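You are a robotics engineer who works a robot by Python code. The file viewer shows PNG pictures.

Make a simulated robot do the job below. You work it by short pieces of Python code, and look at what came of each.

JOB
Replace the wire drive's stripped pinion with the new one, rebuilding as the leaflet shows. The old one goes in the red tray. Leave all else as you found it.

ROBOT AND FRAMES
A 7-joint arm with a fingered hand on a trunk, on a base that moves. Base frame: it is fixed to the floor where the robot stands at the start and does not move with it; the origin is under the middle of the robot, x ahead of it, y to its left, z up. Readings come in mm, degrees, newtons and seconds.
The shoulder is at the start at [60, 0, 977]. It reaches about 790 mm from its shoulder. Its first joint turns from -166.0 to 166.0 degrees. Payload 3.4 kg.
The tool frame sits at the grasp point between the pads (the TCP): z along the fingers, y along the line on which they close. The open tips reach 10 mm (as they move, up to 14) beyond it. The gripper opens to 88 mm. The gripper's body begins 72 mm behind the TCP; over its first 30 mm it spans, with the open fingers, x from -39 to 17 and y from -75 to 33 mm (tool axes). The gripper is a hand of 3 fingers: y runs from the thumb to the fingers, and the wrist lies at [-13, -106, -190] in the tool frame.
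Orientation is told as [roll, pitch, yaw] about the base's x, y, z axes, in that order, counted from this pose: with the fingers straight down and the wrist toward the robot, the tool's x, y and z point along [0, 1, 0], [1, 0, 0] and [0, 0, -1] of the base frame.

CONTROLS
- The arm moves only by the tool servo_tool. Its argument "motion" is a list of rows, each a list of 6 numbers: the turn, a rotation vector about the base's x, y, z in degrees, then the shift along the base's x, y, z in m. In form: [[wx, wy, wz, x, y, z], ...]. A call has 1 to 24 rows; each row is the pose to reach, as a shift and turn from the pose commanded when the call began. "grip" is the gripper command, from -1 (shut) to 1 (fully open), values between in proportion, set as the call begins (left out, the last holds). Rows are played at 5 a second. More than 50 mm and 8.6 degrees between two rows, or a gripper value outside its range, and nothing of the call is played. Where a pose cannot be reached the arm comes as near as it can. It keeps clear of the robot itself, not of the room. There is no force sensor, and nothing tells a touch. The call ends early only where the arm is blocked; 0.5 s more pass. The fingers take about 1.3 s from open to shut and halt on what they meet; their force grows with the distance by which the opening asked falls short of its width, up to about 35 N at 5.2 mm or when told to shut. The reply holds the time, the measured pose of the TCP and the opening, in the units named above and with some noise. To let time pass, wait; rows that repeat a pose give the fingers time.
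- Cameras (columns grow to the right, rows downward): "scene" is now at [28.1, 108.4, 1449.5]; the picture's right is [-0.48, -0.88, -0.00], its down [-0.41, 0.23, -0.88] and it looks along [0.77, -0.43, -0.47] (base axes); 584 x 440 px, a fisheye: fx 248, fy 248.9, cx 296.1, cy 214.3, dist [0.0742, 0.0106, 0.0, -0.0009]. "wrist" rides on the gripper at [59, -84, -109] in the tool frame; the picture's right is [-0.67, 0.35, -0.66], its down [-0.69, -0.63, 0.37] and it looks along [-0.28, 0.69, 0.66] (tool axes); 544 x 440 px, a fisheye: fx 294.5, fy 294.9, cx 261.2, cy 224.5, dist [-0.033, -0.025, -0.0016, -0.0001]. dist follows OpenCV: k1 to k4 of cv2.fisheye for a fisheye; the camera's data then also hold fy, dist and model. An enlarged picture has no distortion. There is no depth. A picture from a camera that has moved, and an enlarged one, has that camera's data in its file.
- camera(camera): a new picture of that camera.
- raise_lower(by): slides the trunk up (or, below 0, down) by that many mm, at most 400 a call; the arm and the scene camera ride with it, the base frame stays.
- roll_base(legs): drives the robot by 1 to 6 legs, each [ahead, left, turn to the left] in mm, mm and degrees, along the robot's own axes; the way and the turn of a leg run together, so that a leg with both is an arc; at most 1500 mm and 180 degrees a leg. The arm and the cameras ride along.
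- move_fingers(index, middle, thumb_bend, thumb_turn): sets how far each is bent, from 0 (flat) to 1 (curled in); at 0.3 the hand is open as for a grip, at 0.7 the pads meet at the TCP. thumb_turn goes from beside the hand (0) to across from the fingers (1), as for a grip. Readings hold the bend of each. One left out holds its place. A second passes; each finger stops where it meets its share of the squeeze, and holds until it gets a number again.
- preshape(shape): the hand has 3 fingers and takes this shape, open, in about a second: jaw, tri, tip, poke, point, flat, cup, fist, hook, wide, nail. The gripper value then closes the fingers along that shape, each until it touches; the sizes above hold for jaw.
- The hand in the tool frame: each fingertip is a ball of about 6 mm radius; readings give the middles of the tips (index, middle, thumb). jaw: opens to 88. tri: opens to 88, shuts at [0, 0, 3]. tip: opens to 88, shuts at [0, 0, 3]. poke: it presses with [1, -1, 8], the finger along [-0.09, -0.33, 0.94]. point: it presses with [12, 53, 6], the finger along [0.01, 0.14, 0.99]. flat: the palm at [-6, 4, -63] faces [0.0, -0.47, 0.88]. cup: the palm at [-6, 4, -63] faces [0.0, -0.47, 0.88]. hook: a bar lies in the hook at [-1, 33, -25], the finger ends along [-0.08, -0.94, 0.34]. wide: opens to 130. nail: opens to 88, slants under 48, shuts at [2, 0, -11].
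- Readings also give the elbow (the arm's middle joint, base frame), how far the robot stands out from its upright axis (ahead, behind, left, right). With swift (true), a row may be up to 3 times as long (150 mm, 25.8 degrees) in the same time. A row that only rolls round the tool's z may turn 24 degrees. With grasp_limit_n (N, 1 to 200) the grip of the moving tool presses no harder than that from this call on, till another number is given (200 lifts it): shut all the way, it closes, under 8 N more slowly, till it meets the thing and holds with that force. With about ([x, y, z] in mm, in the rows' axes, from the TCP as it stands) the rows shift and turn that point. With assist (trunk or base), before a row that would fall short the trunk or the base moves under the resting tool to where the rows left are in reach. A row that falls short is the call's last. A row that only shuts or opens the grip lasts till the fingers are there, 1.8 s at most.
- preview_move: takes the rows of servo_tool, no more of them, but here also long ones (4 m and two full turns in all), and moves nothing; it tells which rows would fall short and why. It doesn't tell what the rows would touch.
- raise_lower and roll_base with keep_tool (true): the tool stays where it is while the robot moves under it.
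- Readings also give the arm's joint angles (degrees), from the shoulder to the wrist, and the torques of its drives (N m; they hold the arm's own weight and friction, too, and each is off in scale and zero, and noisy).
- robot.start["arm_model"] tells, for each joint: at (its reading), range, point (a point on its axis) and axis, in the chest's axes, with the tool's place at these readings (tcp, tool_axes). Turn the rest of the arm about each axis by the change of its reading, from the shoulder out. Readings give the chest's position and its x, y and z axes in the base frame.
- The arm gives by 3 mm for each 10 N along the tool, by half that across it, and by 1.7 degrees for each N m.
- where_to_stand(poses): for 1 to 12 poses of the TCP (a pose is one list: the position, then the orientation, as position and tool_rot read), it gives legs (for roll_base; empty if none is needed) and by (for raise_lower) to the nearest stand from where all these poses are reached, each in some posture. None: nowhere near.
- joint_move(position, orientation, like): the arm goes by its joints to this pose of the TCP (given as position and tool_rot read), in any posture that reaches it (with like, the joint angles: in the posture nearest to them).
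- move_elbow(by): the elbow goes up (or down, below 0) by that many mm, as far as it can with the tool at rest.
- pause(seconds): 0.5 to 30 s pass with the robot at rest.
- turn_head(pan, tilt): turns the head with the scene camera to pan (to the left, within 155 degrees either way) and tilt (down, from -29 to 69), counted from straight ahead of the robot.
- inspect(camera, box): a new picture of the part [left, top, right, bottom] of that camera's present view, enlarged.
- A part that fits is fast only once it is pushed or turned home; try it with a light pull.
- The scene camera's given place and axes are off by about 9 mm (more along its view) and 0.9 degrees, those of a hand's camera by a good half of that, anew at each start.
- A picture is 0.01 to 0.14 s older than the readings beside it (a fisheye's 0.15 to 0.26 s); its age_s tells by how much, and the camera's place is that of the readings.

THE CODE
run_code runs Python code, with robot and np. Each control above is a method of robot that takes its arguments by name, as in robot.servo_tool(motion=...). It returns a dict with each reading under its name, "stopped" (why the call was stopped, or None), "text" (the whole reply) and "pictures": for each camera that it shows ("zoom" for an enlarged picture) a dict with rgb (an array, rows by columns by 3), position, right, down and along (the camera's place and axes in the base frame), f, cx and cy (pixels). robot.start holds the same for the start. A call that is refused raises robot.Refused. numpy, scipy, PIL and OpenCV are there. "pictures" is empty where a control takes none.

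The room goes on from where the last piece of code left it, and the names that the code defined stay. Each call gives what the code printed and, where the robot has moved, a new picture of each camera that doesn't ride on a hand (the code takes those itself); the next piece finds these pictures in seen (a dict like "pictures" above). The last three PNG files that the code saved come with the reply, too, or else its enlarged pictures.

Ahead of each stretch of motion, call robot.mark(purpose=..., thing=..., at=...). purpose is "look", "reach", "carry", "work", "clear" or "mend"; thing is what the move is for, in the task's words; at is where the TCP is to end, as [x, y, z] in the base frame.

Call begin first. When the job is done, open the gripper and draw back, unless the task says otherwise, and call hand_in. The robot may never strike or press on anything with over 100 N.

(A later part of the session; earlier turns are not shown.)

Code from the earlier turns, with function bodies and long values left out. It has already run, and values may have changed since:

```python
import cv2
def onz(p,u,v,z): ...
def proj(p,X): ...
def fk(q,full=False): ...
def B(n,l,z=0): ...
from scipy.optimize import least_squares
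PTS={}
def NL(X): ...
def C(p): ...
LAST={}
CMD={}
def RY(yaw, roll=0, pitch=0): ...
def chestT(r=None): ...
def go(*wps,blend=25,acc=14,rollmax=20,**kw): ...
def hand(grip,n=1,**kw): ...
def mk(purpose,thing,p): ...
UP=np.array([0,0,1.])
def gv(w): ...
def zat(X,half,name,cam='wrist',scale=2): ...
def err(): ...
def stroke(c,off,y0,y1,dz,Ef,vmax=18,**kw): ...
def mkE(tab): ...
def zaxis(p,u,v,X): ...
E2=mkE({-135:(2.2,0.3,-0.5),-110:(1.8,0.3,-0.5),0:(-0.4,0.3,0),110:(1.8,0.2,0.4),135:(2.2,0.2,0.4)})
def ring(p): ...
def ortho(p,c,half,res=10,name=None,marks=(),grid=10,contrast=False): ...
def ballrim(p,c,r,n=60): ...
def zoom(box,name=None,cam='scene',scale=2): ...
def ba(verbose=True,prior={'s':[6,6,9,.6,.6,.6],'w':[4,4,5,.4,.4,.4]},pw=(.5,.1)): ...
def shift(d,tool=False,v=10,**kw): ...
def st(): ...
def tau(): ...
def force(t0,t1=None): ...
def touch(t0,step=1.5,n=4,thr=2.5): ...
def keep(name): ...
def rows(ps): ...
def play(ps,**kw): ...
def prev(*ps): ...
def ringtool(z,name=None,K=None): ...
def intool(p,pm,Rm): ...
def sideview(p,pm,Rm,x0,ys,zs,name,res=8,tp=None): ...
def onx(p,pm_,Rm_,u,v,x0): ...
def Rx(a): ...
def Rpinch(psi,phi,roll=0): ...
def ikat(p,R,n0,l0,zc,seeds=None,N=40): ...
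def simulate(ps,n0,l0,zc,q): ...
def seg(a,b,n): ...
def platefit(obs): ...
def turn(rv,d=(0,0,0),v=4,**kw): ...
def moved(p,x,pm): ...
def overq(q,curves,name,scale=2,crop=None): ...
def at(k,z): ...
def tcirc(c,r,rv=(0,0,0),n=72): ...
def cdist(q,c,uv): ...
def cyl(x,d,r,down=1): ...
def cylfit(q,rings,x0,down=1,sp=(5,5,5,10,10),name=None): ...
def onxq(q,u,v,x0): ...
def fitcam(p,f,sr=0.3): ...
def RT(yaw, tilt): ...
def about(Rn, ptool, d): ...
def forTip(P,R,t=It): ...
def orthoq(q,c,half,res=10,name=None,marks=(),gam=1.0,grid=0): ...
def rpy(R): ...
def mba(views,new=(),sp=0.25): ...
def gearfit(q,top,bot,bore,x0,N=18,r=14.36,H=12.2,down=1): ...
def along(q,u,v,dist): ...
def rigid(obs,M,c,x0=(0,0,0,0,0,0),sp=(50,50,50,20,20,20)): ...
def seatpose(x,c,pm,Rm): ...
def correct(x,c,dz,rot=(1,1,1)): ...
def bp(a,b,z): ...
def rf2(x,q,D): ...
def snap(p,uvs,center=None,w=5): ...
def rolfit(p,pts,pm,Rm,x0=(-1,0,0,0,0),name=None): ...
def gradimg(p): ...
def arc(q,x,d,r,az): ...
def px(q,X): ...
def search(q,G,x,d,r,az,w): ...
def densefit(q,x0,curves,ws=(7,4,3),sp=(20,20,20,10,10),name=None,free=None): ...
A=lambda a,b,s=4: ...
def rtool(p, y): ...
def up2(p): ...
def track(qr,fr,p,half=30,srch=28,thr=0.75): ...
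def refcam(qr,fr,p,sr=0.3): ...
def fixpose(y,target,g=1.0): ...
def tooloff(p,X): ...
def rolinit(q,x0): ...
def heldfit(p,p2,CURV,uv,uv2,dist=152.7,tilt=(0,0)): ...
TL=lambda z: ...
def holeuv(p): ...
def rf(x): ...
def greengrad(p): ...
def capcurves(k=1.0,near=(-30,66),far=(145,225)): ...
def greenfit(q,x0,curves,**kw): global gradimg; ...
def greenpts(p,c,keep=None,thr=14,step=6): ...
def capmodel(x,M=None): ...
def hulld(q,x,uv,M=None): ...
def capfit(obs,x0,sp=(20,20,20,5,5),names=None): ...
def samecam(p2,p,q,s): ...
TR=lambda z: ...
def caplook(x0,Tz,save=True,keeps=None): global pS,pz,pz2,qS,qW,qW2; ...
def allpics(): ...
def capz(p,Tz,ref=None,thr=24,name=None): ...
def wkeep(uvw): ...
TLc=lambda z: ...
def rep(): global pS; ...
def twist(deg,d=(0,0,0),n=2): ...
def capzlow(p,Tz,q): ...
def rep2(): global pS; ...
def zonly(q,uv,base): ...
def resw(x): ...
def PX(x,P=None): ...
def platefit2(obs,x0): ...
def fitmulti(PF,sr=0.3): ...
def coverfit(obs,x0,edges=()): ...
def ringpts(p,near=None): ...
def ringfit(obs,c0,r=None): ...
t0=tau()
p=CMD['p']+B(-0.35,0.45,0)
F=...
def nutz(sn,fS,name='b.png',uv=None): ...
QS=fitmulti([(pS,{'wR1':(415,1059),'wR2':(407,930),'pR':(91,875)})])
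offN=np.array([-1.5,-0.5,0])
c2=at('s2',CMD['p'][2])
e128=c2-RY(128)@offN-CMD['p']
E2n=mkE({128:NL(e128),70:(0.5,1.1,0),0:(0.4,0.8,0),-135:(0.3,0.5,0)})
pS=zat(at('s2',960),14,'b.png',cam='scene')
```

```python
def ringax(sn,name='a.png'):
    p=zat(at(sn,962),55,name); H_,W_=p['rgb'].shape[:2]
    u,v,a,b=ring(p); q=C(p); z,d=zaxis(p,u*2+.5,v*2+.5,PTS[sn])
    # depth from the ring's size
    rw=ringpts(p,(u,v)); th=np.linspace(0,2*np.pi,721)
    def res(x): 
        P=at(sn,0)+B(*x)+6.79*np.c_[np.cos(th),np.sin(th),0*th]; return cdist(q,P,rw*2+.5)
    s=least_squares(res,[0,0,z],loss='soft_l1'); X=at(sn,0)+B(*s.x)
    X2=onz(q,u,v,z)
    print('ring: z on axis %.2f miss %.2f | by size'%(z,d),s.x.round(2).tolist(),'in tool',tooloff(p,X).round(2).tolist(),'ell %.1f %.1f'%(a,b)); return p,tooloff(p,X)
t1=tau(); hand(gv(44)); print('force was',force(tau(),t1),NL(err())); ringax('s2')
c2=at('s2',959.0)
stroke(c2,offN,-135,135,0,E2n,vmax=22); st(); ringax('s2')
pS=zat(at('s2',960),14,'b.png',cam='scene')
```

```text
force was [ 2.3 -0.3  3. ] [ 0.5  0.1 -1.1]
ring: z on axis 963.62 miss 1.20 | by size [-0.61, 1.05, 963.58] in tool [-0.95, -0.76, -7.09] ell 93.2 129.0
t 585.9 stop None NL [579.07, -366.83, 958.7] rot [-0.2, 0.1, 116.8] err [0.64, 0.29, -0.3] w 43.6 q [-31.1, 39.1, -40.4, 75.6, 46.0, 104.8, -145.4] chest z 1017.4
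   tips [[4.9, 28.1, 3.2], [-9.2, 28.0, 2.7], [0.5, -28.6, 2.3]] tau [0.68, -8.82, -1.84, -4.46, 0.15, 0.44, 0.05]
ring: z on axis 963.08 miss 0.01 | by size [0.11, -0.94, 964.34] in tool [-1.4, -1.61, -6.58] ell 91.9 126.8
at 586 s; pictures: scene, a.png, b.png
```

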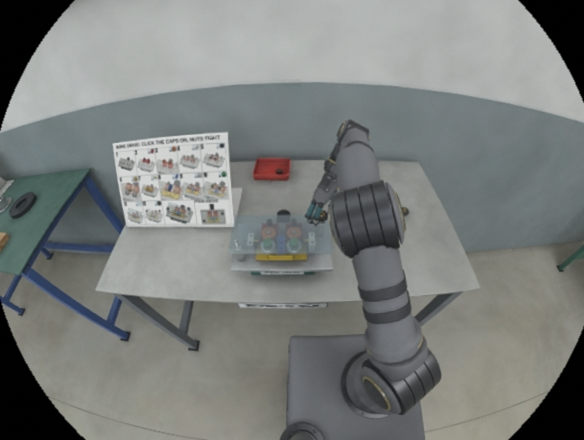

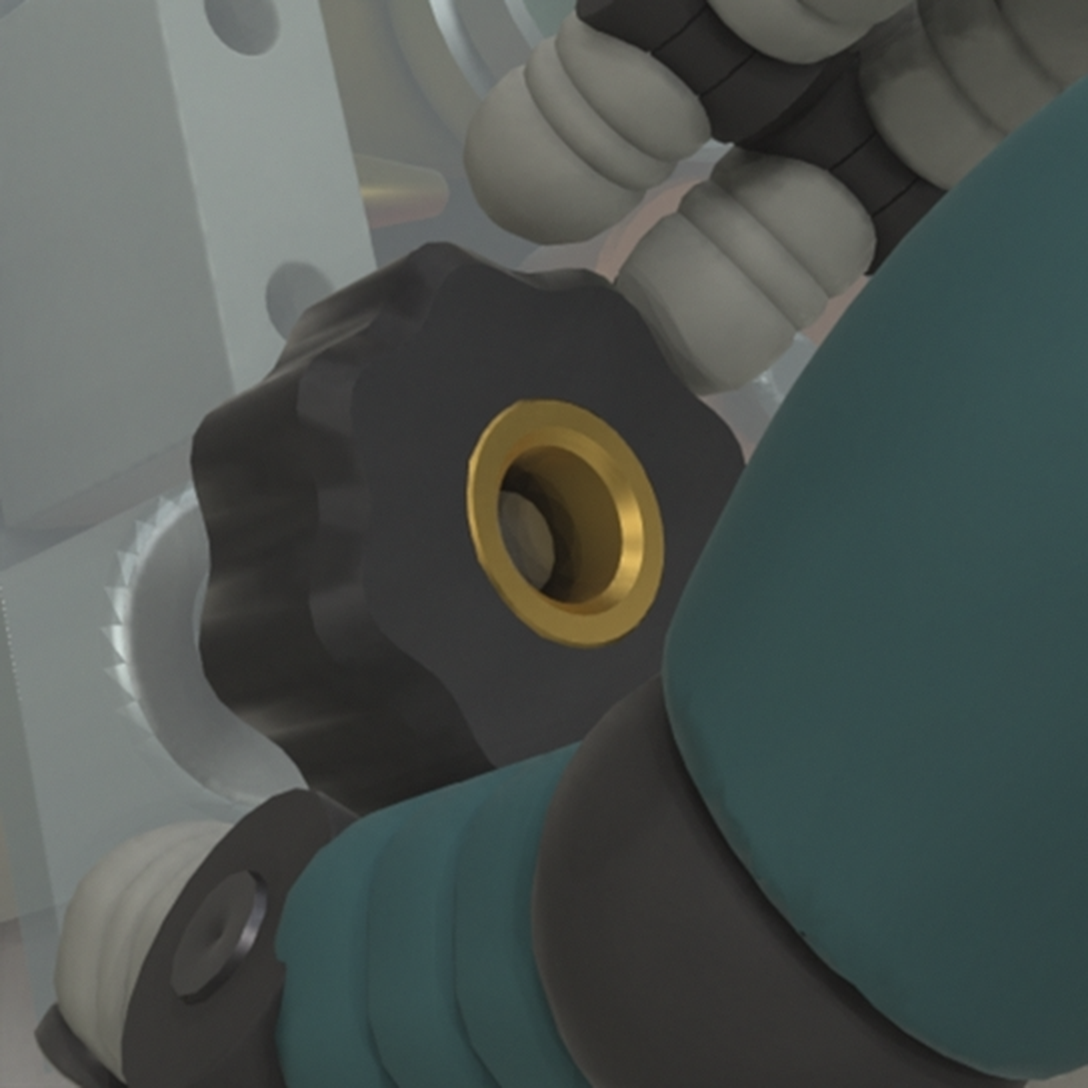

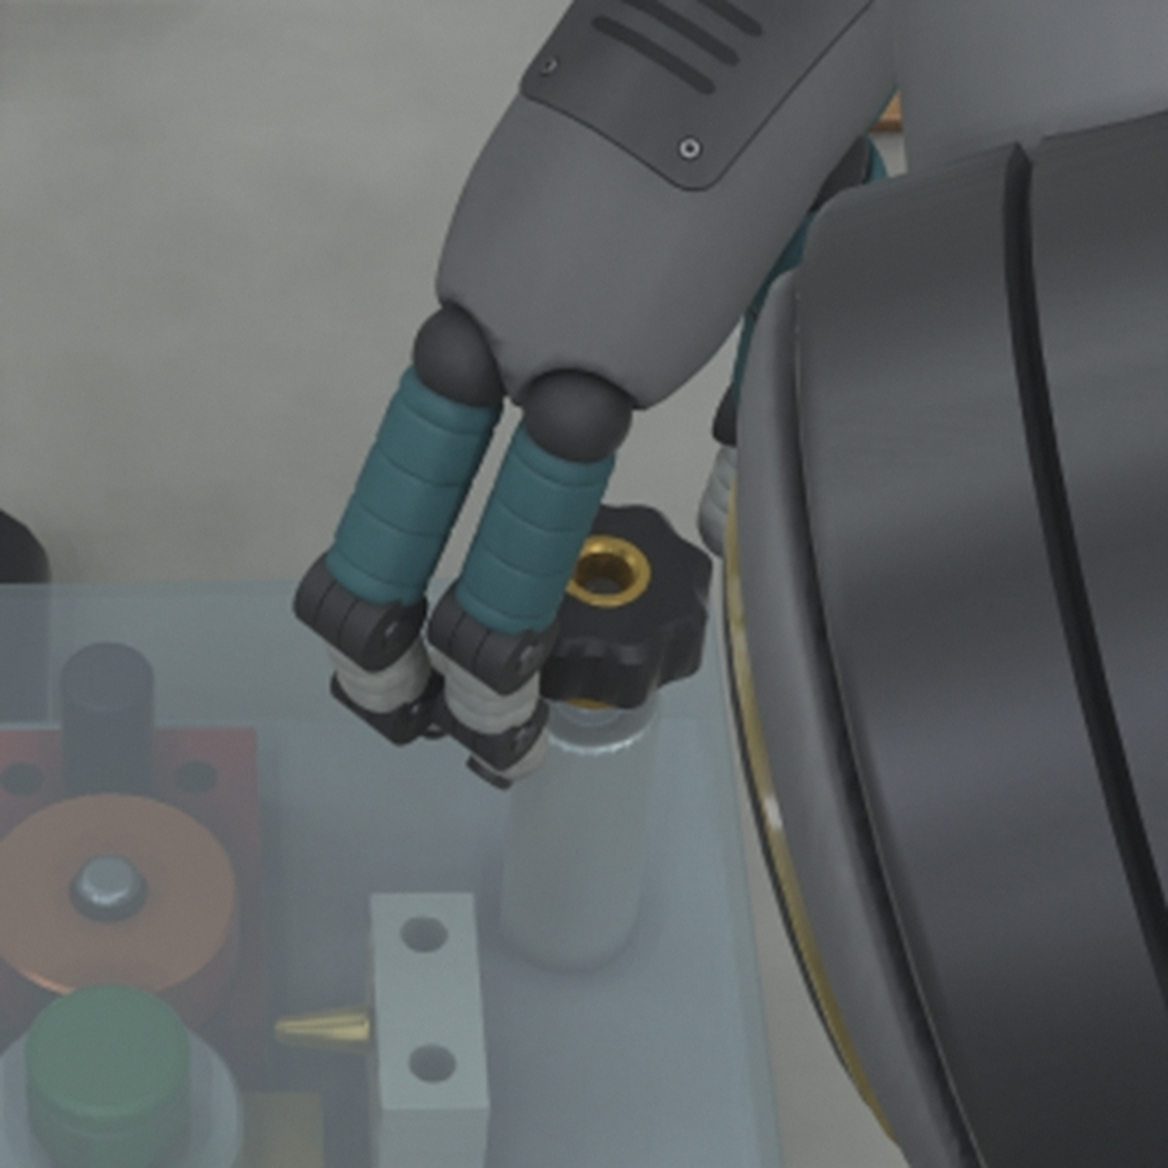

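```python
E2n=mkE({135:(1.2,0.9,0),70:(0.6,1.1,0),0:(0.4,0.8,0),-135:(0.6,0.2,0)})
tfree135=tau(); zc=959.0
for i in range(2):
    c2=at('s2',zc)
    hand(gv(22),grasp_limit_n=14); print('grip',LAST['width'],LAST['fingertips'],force(tfree135))
    stroke(c2,offN,135,-135,-0.94,E2n,vmax=17); zc-=0.94; st(); t1=tau()
    tp=np.array(LAST['fingertips'])
    hand(gv(44)); print('force was',force(tau(),t1))
    if abs(tp[2,0])>3: break
    stroke(at('s2',zc),offN,-135,135,0,E2n,vmax=22); tfree135=tau()
ringax('s2'); pS=zat(at('s2',960),14,'b.png',cam='scene')
```

```text
grip 26.3 [[5.2, 17.5, 2.7], [-9.6, 18.1, 3.1], [-0.5, -18.7, 2.5]] [-0.4 -1.4 -1.3]
t 591.7 stop None NL [583.74, -368.23, 958.6] rot [0.4, 0.0, -153.1] err [2.74, -1.13, 0.54] w 24.9 q [-41.3, 41.6, -31.2, 67.9, -0.1, 106.5, 145.7] chest z 1017.2
   tips [[5.5, 16.7, 2.7], [-9.6, 18.1, 3.1], [-0.5, -19.1, 2.1]] tau [-0.05, -9.26, -1.12, -3.56, 0.34, 1.49, 0.02]
force was [ 5.6 -0.9 -0. ]
grip 23.9 [[4.6, 17.4, 2.9], [-10.1, 18.3, 3.0], [-0.2, -18.9, 2.2]] [-0.5 -0.9  0.1]
t 603.2 stop None NL [581.44, -366.36, 956.7] rot [0.4, -0.2, -153.5] err [0.44, 0.74, -0.42] w 23.6 q [-45.9, 44.2, -39.9, 67.5, 4.8, 107.2, 142.4] chest z 1017.2
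   tips [[5.4, 16.7, 3.2], [-10.1, 18.3, 3.0], [1.1, -19.3, 2.6]] tau [-1.41, -9.93, -0.86, -4.46, 0.79, 1.15, -0.04]
force was [ 3.8 -4.5 -0.9]
ring: z on axis 962.02 miss 0.17 | by size [0.28, -0.88, 963.25] in tool [-1.87, -1.42, -7.82] ell 91.8 127.5
at 609 s; pictures: scene, a.png, b.png
```

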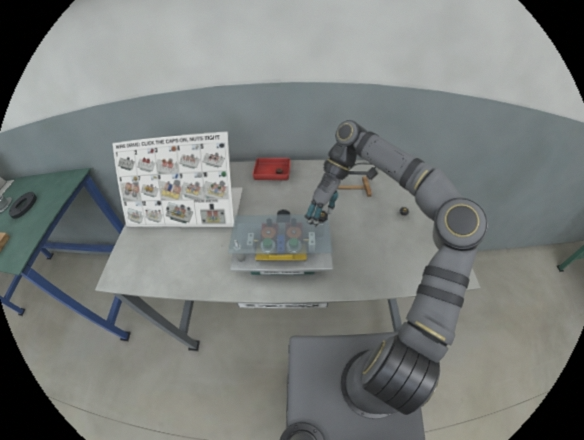

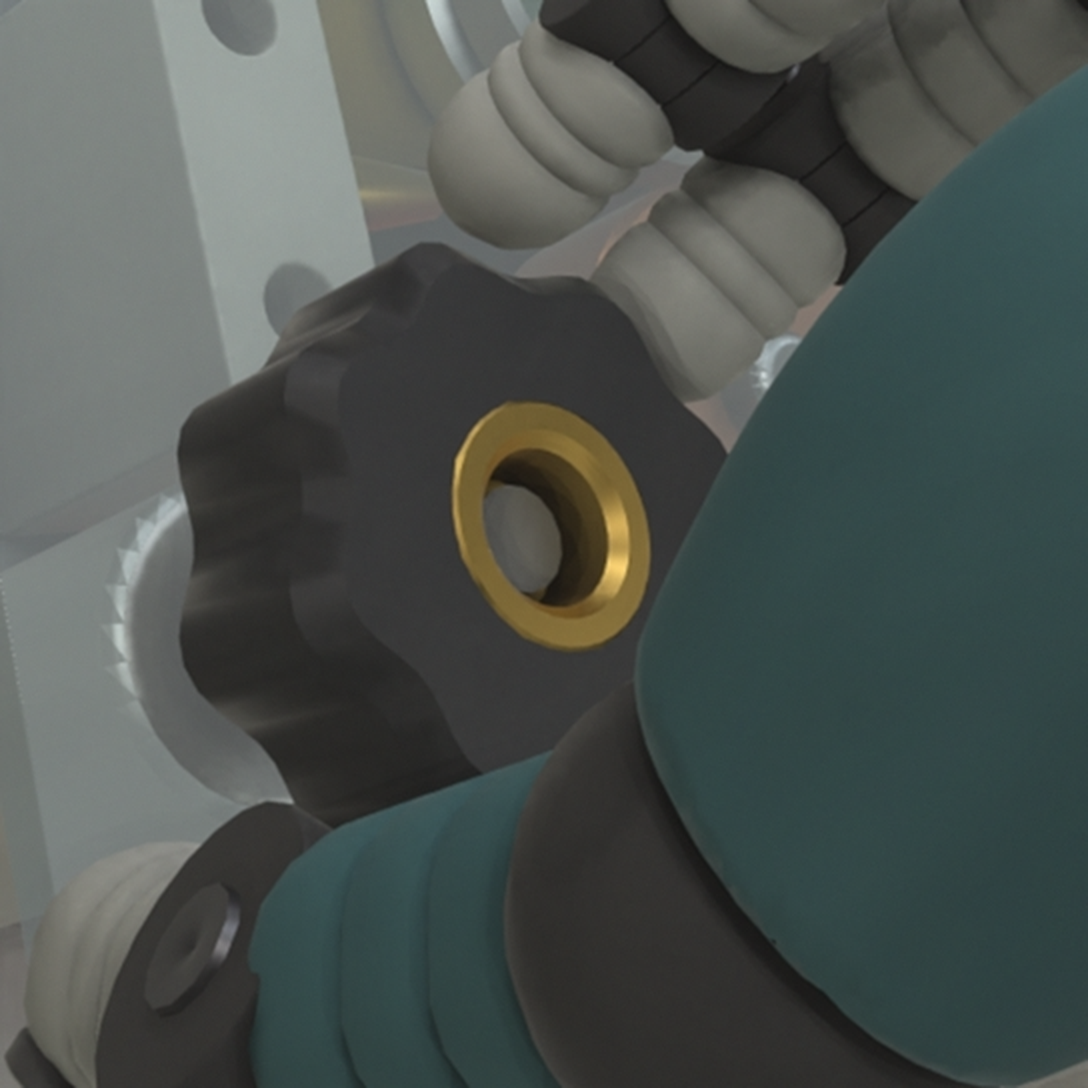

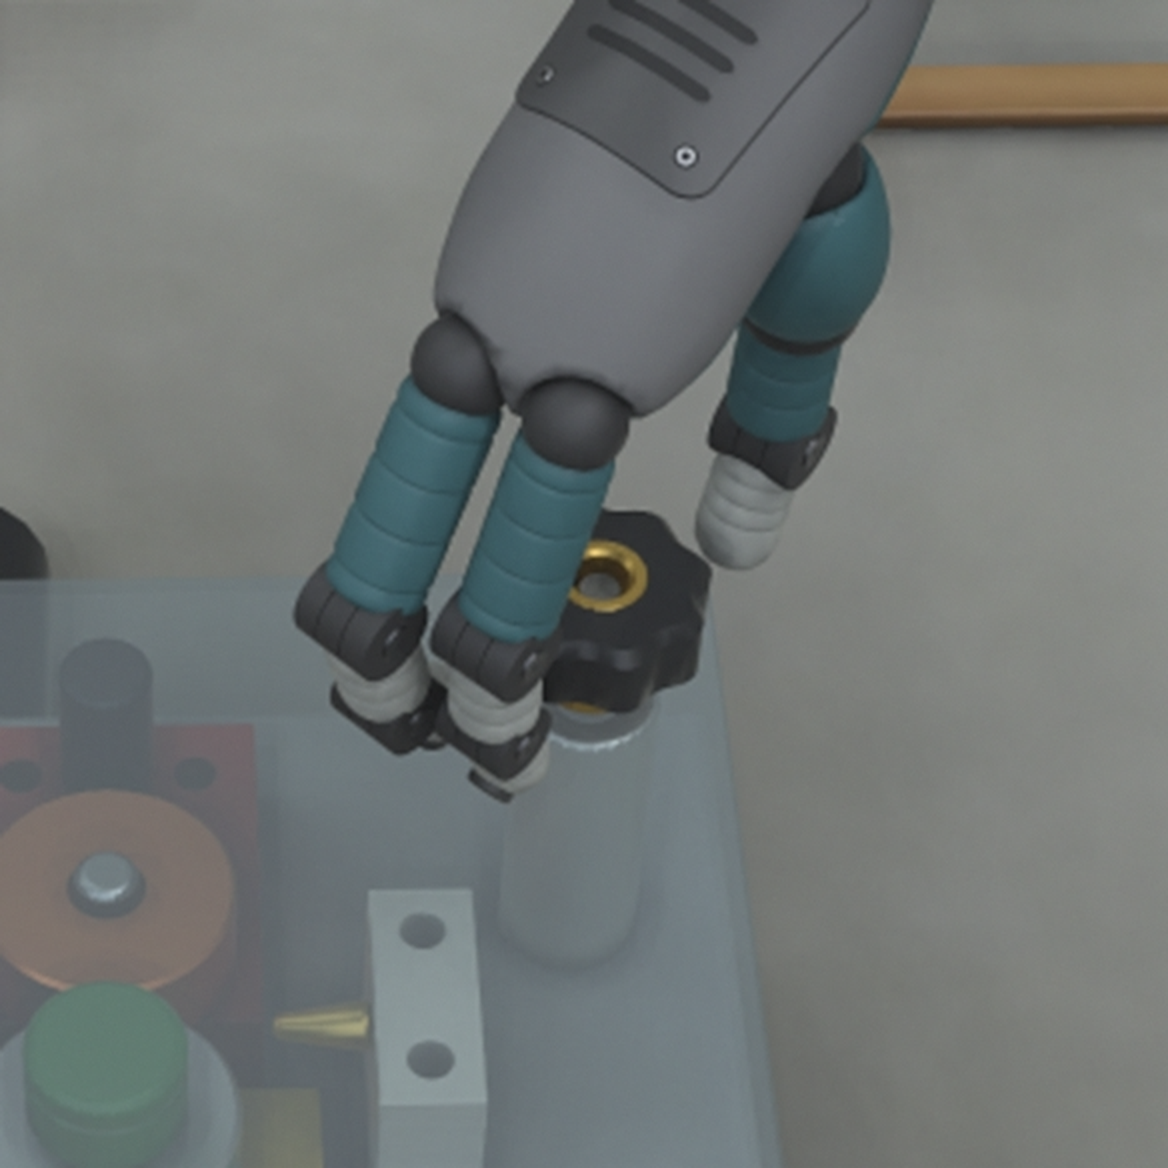

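```python
E2n=mkE({135:(1.3,0.9,0),70:(0.7,1.1,0),0:(0.5,0.8,0),-135:(0.3,0.4,0)})
zc=957.4; c2=at('s2',zc)
hand(gv(20),grasp_limit_n=22); print('grip',LAST['width'],LAST['fingertips'],force(tfree135))
pA=zat(at('s2',962),55,'b.png')
stroke(c2,offN,135,-135,-0.94,E2n,vmax=16); zc-=0.94; st(); t1=tau()
pB=zat(at('s2',962),55,'a.png')
```

```text
grip 23.1 [[5.4, 17.5, 3.2], [-8.6, 18.9, 3.5], [1.8, -17.2, 1.6]] [ 0.6 -2.5 -0.9]
t 614.5 stop None NL [585.36, -368.65, 954.4] rot [0.2, 0.2, -153.3] err [4.06, -1.34, -2.06] w 23.2 q [-46.6, 44.7, -41.6, 68.0, 6.0, 106.4, 141.4] chest z 1015.9
   tips [[5.4, 15.8, 2.0], [-9.2, 19.4, 2.9], [0.0, -18.1, 1.3]] tau [0.14, -8.79, -2.1, -2.21, 0.02, 1.08, 0.06]
at 614 s; pictures: scene, b.png, a.png
```

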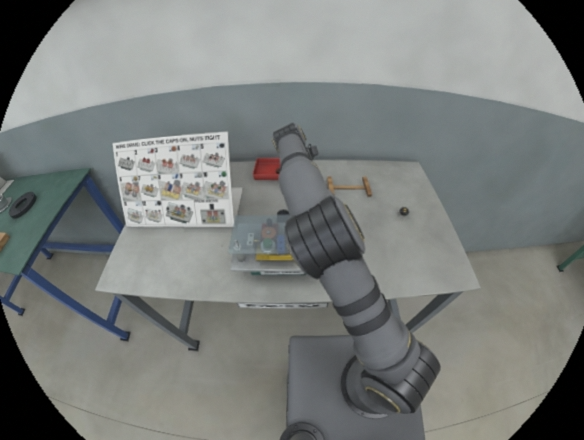

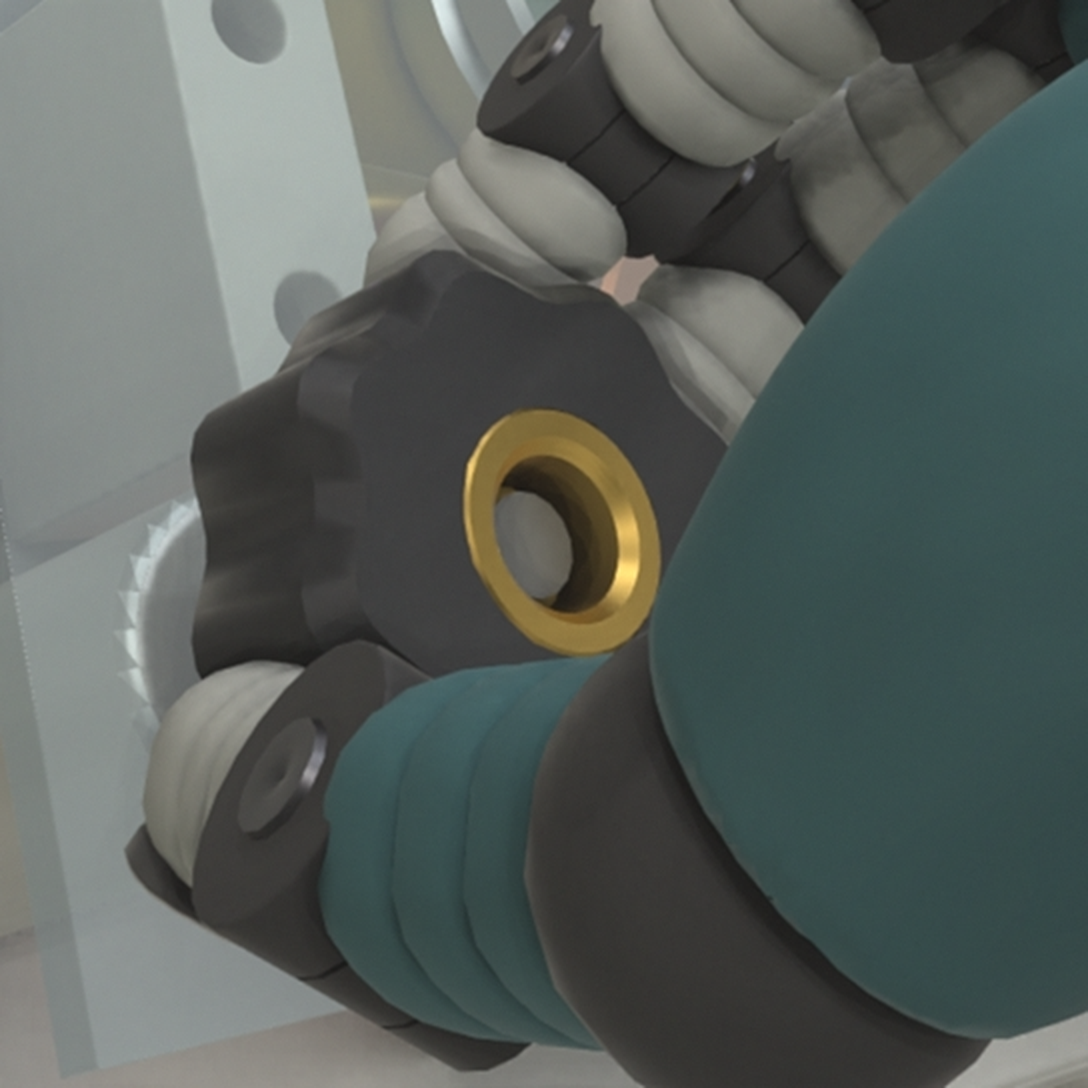

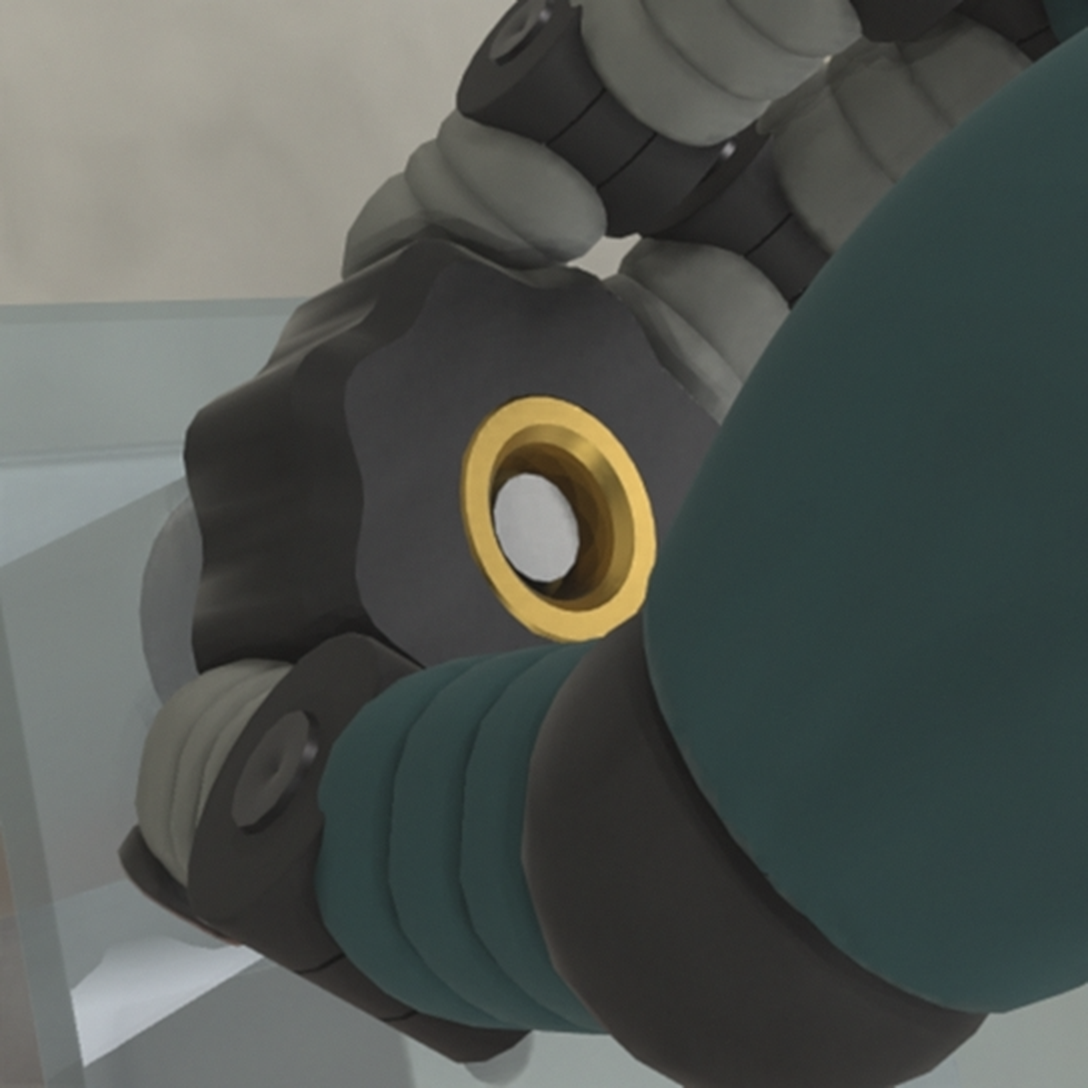

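```python
hand(gv(44)); print('force was',force(tau(),t1))
zc=957.2
stroke(at('s2',zc),offN,-135,90,0,E2n,vmax=22); st(); tfree=tau(); ringax('s2','c.png')
pS0=zat(at('s2',960),14,None,cam='scene')
def wrench(t0,t1=None):
    t1=tau() if t1 is None else t1
    R,t,pts,axs=fk(np.array(LAST['joint angles']),True); J=np.c_[np.cross(axs,(t-pts)/1000),axs@(chestT()[0].T@UP)]
    w=1/np.array([.5,.6,.4,.4,.15,.15,.05])
    F=-np.linalg.lstsq(J*w[:,None],(t1-t0)*w,rcond=None)[0]
    return NL(chestT()[0]@F[:3]).round(1).tolist(),round(float(F[3]),3)
hand(gv(18),grasp_limit_n=28); print('grip',LAST['width'],LAST['fingertips'],wrench(tfree))
pA=zat(at('s2',962),55,'c.png')
stroke(at('s2',zc),offN,90,60,-0.05,E2n,vmax=8); st(); print(wrench(tfree))
pB=zat(at('s2',962),55,'a.png'); pS=zat(at('s2',960),14,'b.png',cam='scene')
```

```text
force was [4.8 1.  3.4]
t 619.3 stop None NL [579.13, -365.12, 957.5] rot [0.0, 0.2, 71.8] err [0.63, 0.91, 0.3] w 44.3 q [-121.5, -53.8, -93.3, 98.8, -21.3, 62.7, -64.4] chest z 1016.9
   tips [[4.6, 27.7, 4.2], [-9.3, 27.3, 2.9], [-0.2, -29.1, 1.9]] tau [0.58, 8.39, 5.48, -2.91, 0.45, -0.19, 0.11]
ring: z on axis 961.48 miss 0.04 | by size [-0.35, -0.44, 962.38] in tool [-0.94, -0.25, -5.77] ell 92.5 127.0
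grip 25.2 [[6.5, 17.9, 2.9], [-10.0, 18.8, 1.8], [0.2, -18.2, 1.4]] ([-1.9, -1.4, -1.4], -0.011)
t 622.3 stop None NL [577.9, -364.27, 956.8] rot [0.2, 0.0, 41.8] err [-1.27, 1.1, -0.35] w 21.5 q [-109.5, -39.1, -90.5, 113.4, -17.2, 40.5, -40.4] chest z 1016.8
   tips [[6.0, 15.2, 2.6], [-9.3, 19.0, 3.4], [-2.1, -18.0, 1.6]] tau [1.82, 6.13, 3.33, -5.41, -0.25, -0.97, 0.03]
([-5.7, 2.6, 1.8], 0.149)
at 622 s; pictures: scene, c.png, a.png, b.png
```

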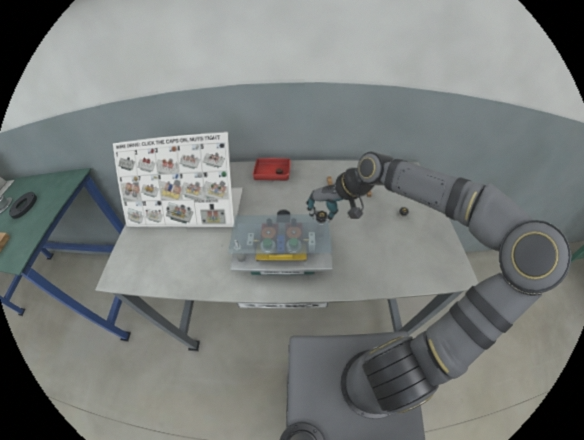

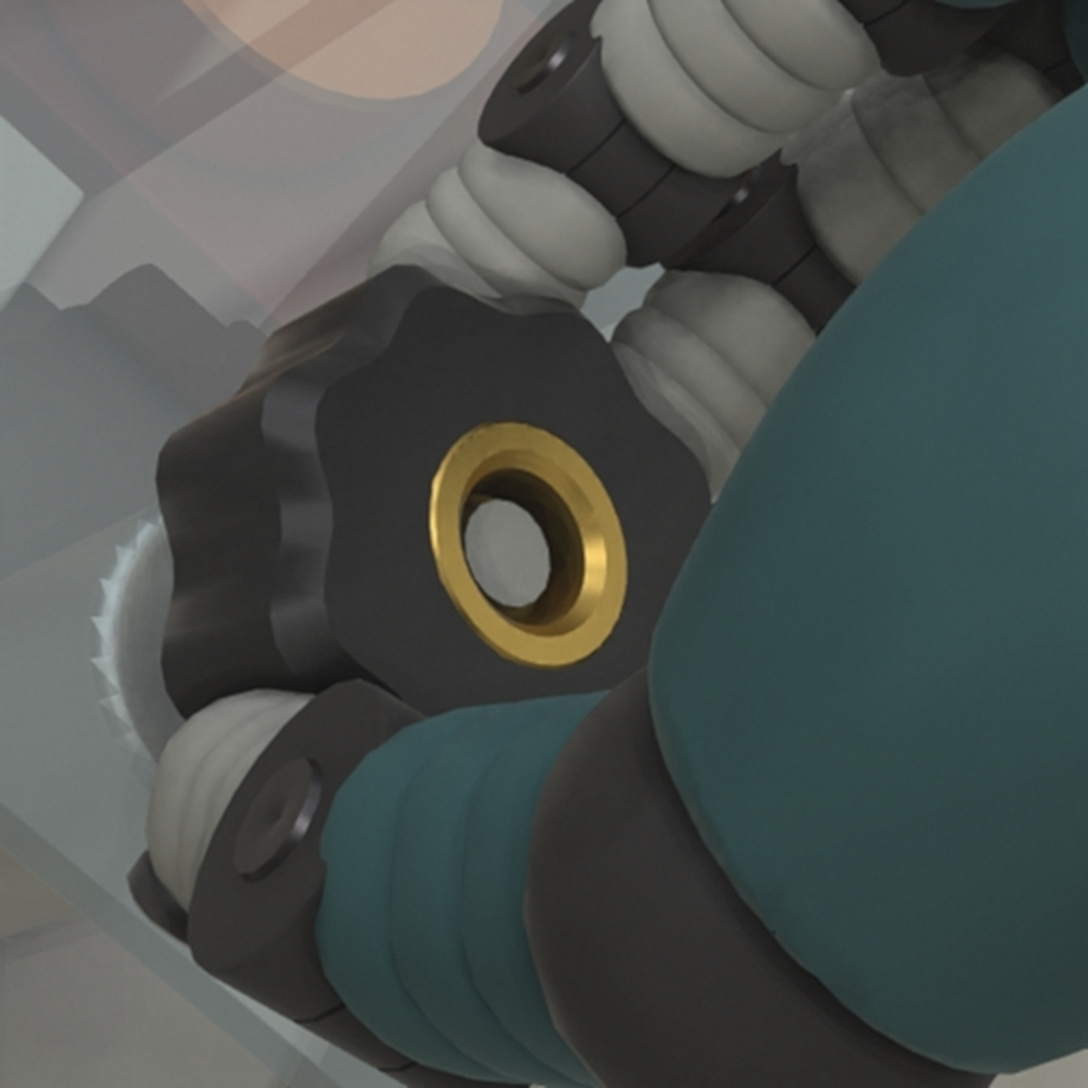

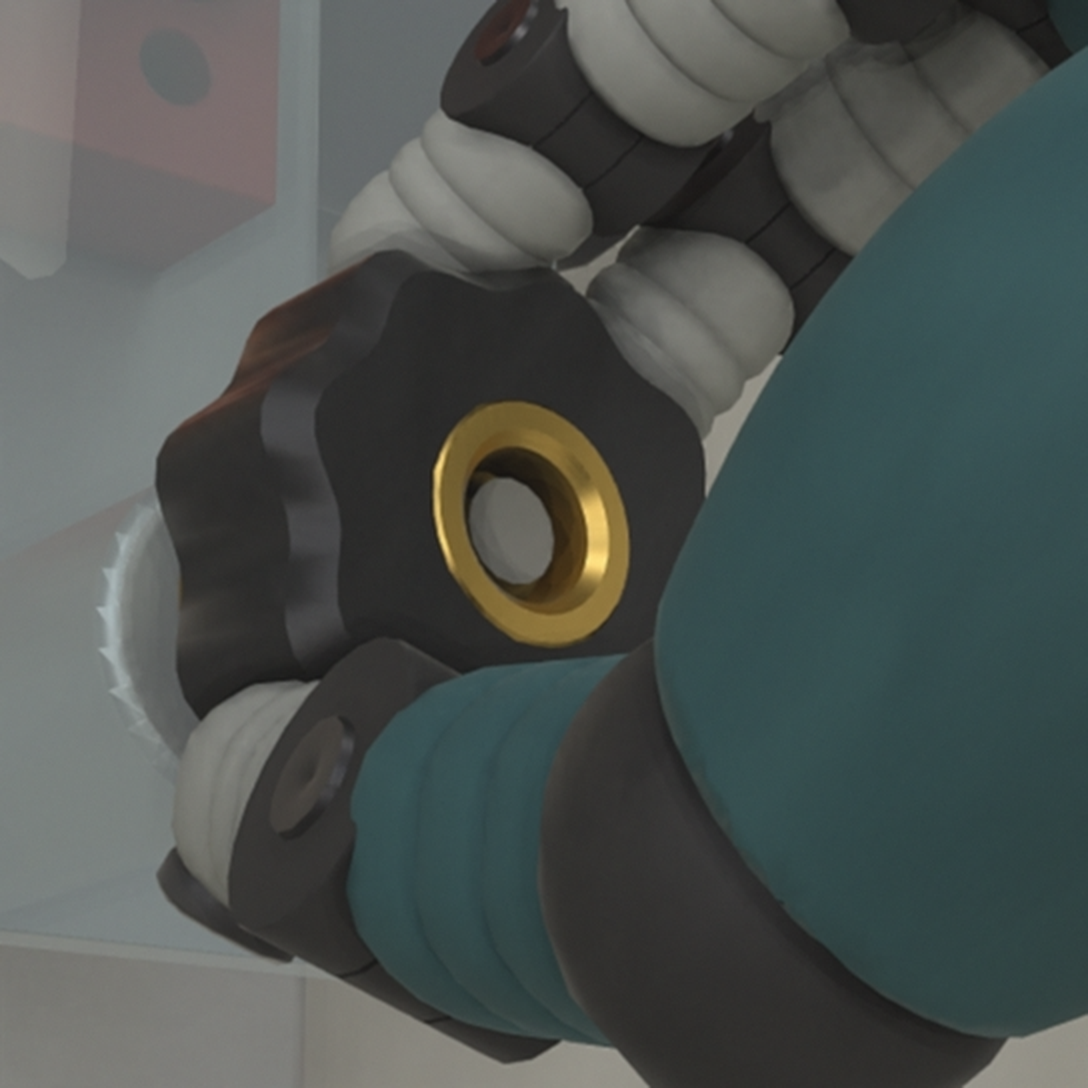

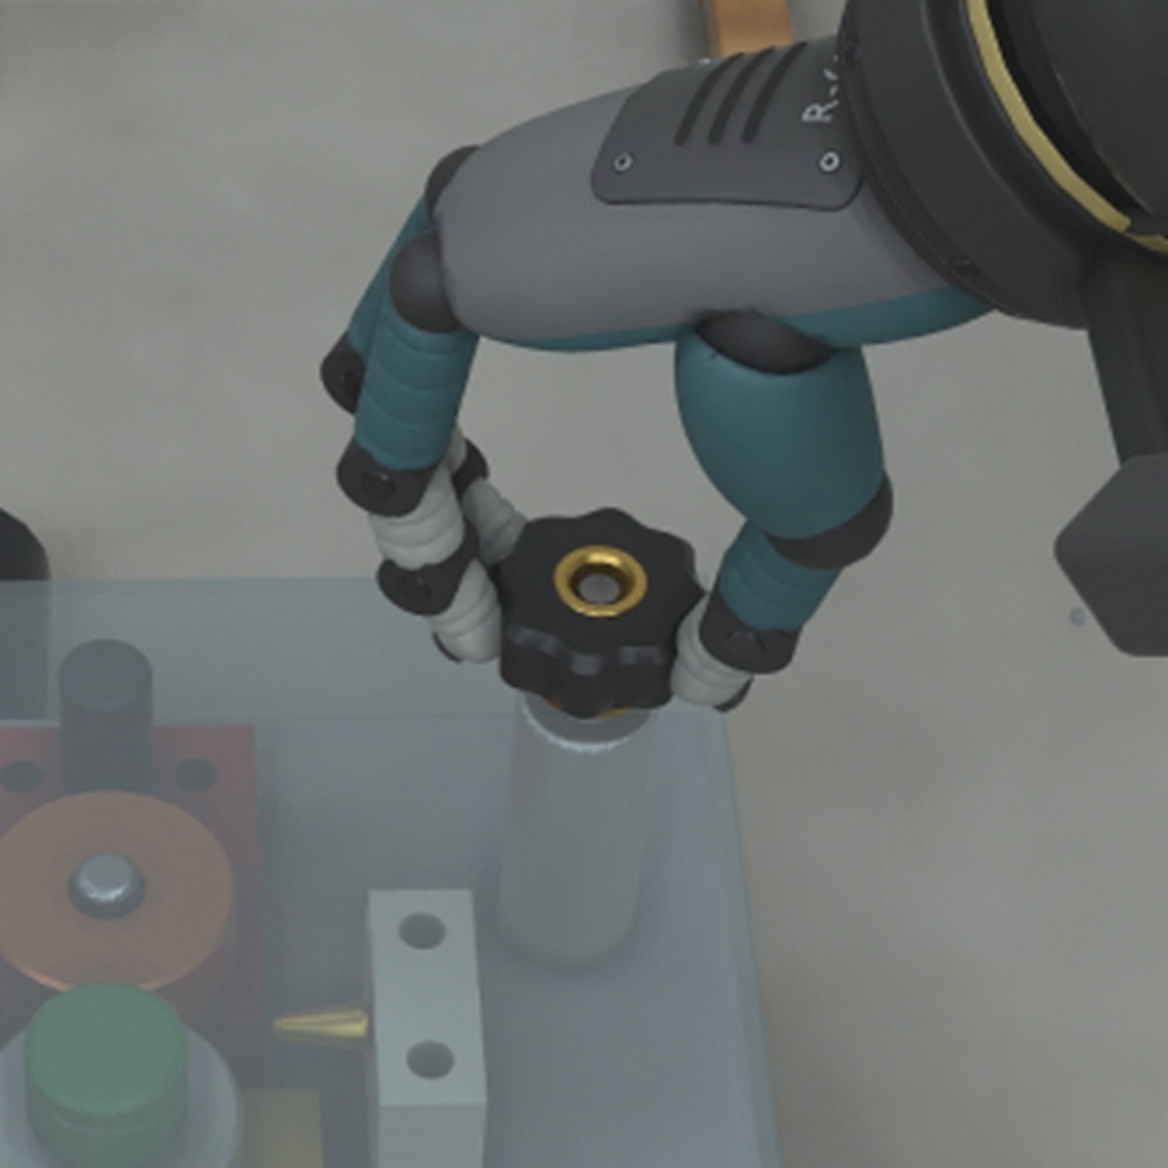

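```python
from scipy.ndimage import map_coordinates
def lobes(p,sn,near,a0=-60,a1=60,dz=-0.8):
    q=C(p); rs=ringpts(p,near); (u,v),_,_=cv2.fitEllipse(rs.astype(np.float32)); c=onz(q,u,v,961.2)+UP*dz
    g=cv2.GaussianBlur(p['rgb'],(3,3),0).astype(float).mean(2); th=np.radians(np.arange(a0,a1,1.0)); rr=np.arange(11,19,0.05); Rr=[]
    for t in th:
        P=c+np.array([B(r*np.cos(t),r*np.sin(t),0) for r in rr]); uv=proj(q,P); s=np.gradient(map_coordinates(g,[uv[:,1],uv[:,0]],order=1)); s=np.convolve(s,np.ones(9)/9,'same')
        w=np.maximum(s-0.5*s.max(),0); Rr.append(rr@w/w.sum())
    A_=np.c_[np.cos(8*th),np.sin(8*th),np.ones_like(th),np.cos(th),np.sin(th)]; k=np.linalg.lstsq(A_,np.array(Rr),rcond=None)[0]
    return round(float(np.degrees(np.arctan2(k[1],k[0]))/8),1),round(float(np.hypot(k[0],k[1])),2)
print('before',lobes(pS0,'s2',(300,290),-80,10),'after 30',lobes(pS,'s2',(300,290),-70,40))
stroke(at('s2',zc-0.05),offN,60,45,-0.03,E2n,vmax=6); st(); print(wrench(tfree))
pB=zat(at('s2',962),55,'a.png'); pS=zat(at('s2',960),14,'b.png',cam='scene'); print(lobes(pS,'s2',(300,290),-70,30))
```

```text
before (12.0, 0.92) after 30 (-11.9, 0.88)
t 623.6 stop None NL [578.51, -363.22, 956.1] rot [0.3, 0.1, 27.1] err [-1.05, 1.85, -1.02] w 22.0 q [-104.2, -28.7, -88.0, 118.8, -13.6, 31.3, -27.6] chest z 1016.8
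   tips [[3.8, 17.0, 3.0], [-9.0, 17.5, 2.5], [0.5, -17.8, 2.1]] tau [2.17, 4.6, 1.44, -6.13, -0.44, -0.98, 0.03]
([-7.0, 5.3, 2.0], 0.235)
(13.8, 0.86)
at 624 s; pictures: scene, a.png, b.png
```

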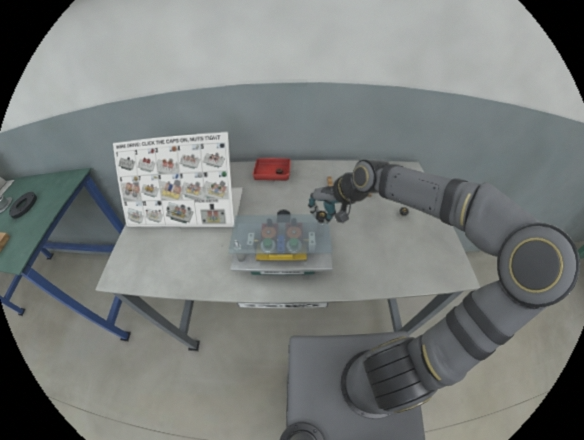

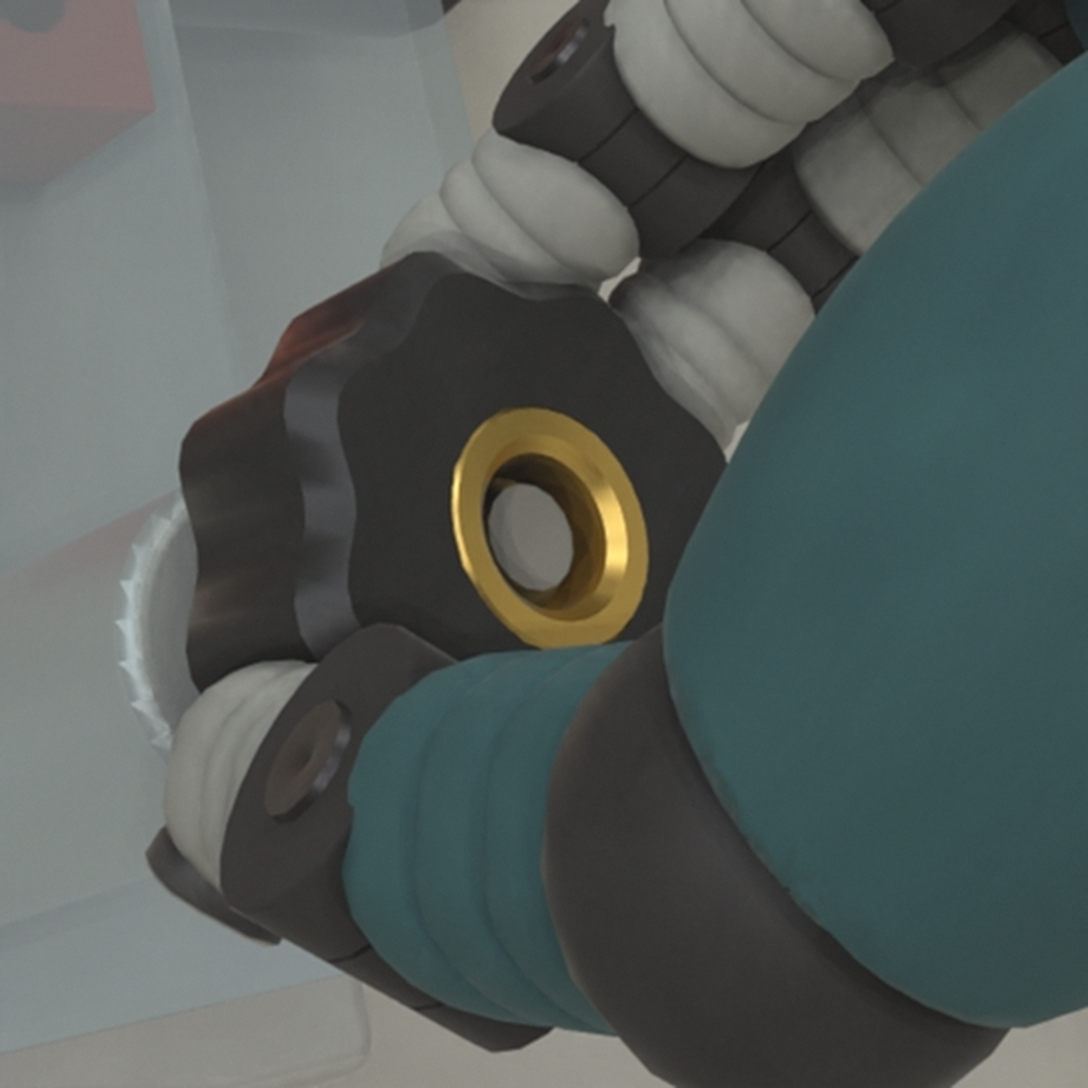

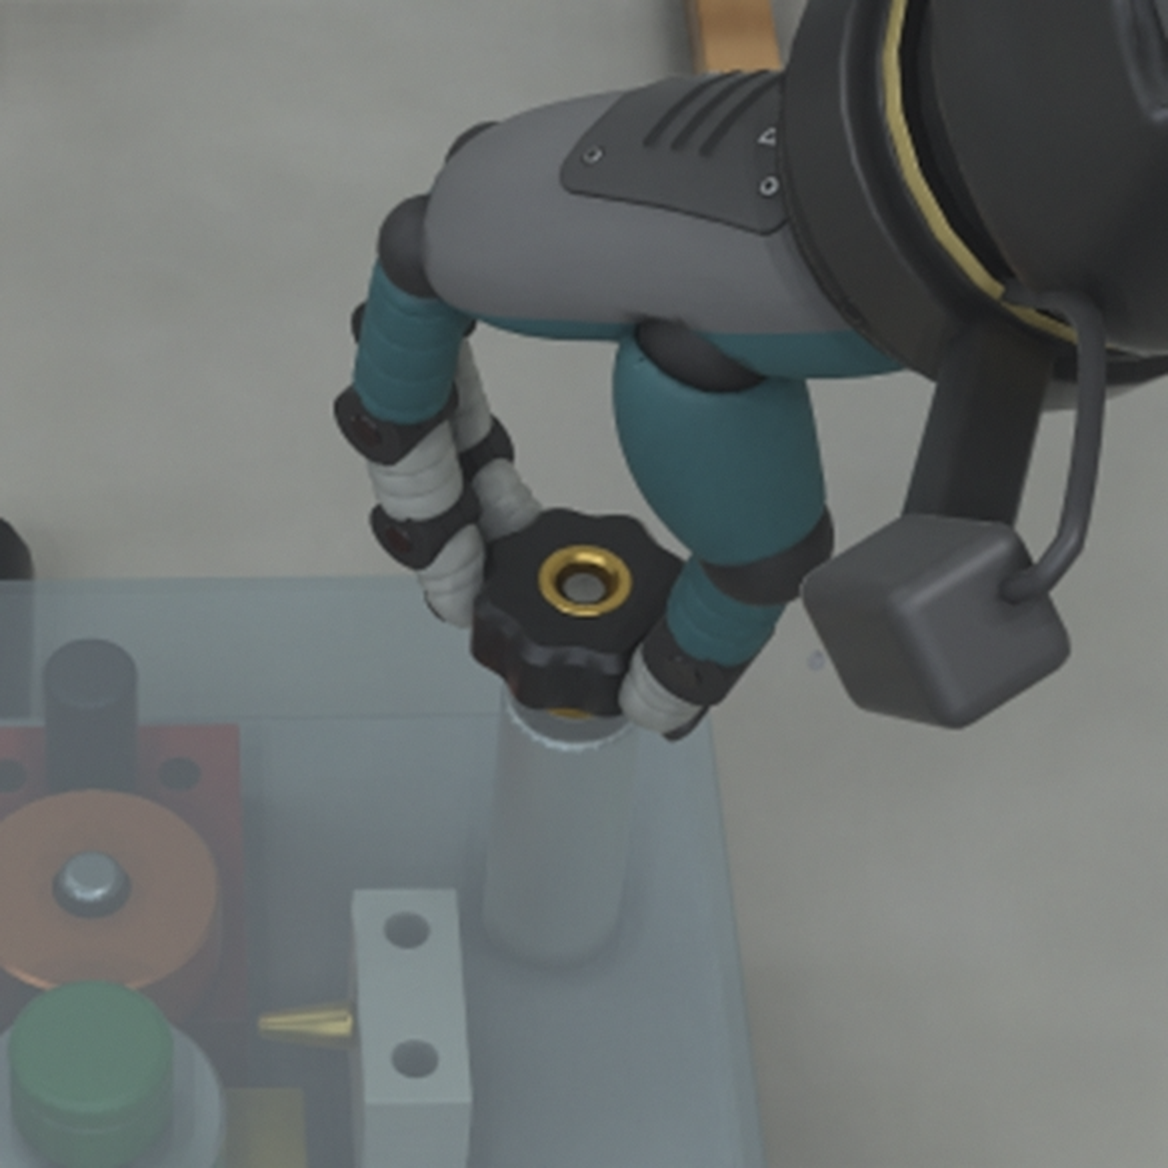

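```python
def lobesW(p,sn,a0=60,a1=150):
    """phase of the lobes (bench frame) from the knob's top face outline in a wrist picture"""
    pass
tA=tau(); pB0=pB
stroke(at('s2',zc-0.1),offN,45,15,-0.05,E2n,vmax=8); st(); print(wrench(tA))
pB=zat(at('s2',962),55,'a.png'); pS=zat(at('s2',960),14,'b.png',cam='scene')
```

```text
t 625.2 stop None NL [578.86, -361.74, 956.6] rot [0.2, -0.1, -2.6] err [-1.59, 3.04, -0.45] w 21.8 q [-77.2, -7.7, -61.8, 125.1, -13.0, 21.8, 7.7] chest z 1017.3
   tips [[6.9, 15.8, 3.1], [-9.8, 19.4, 3.7], [-1.7, -17.5, 2.1]] tau [3.97, -0.2, -2.28, -5.67, -0.78, -0.47, 0.11]
([5.5, 7.8, -7.4], 0.355)
at 625 s; pictures: scene, a.png, b.png
```

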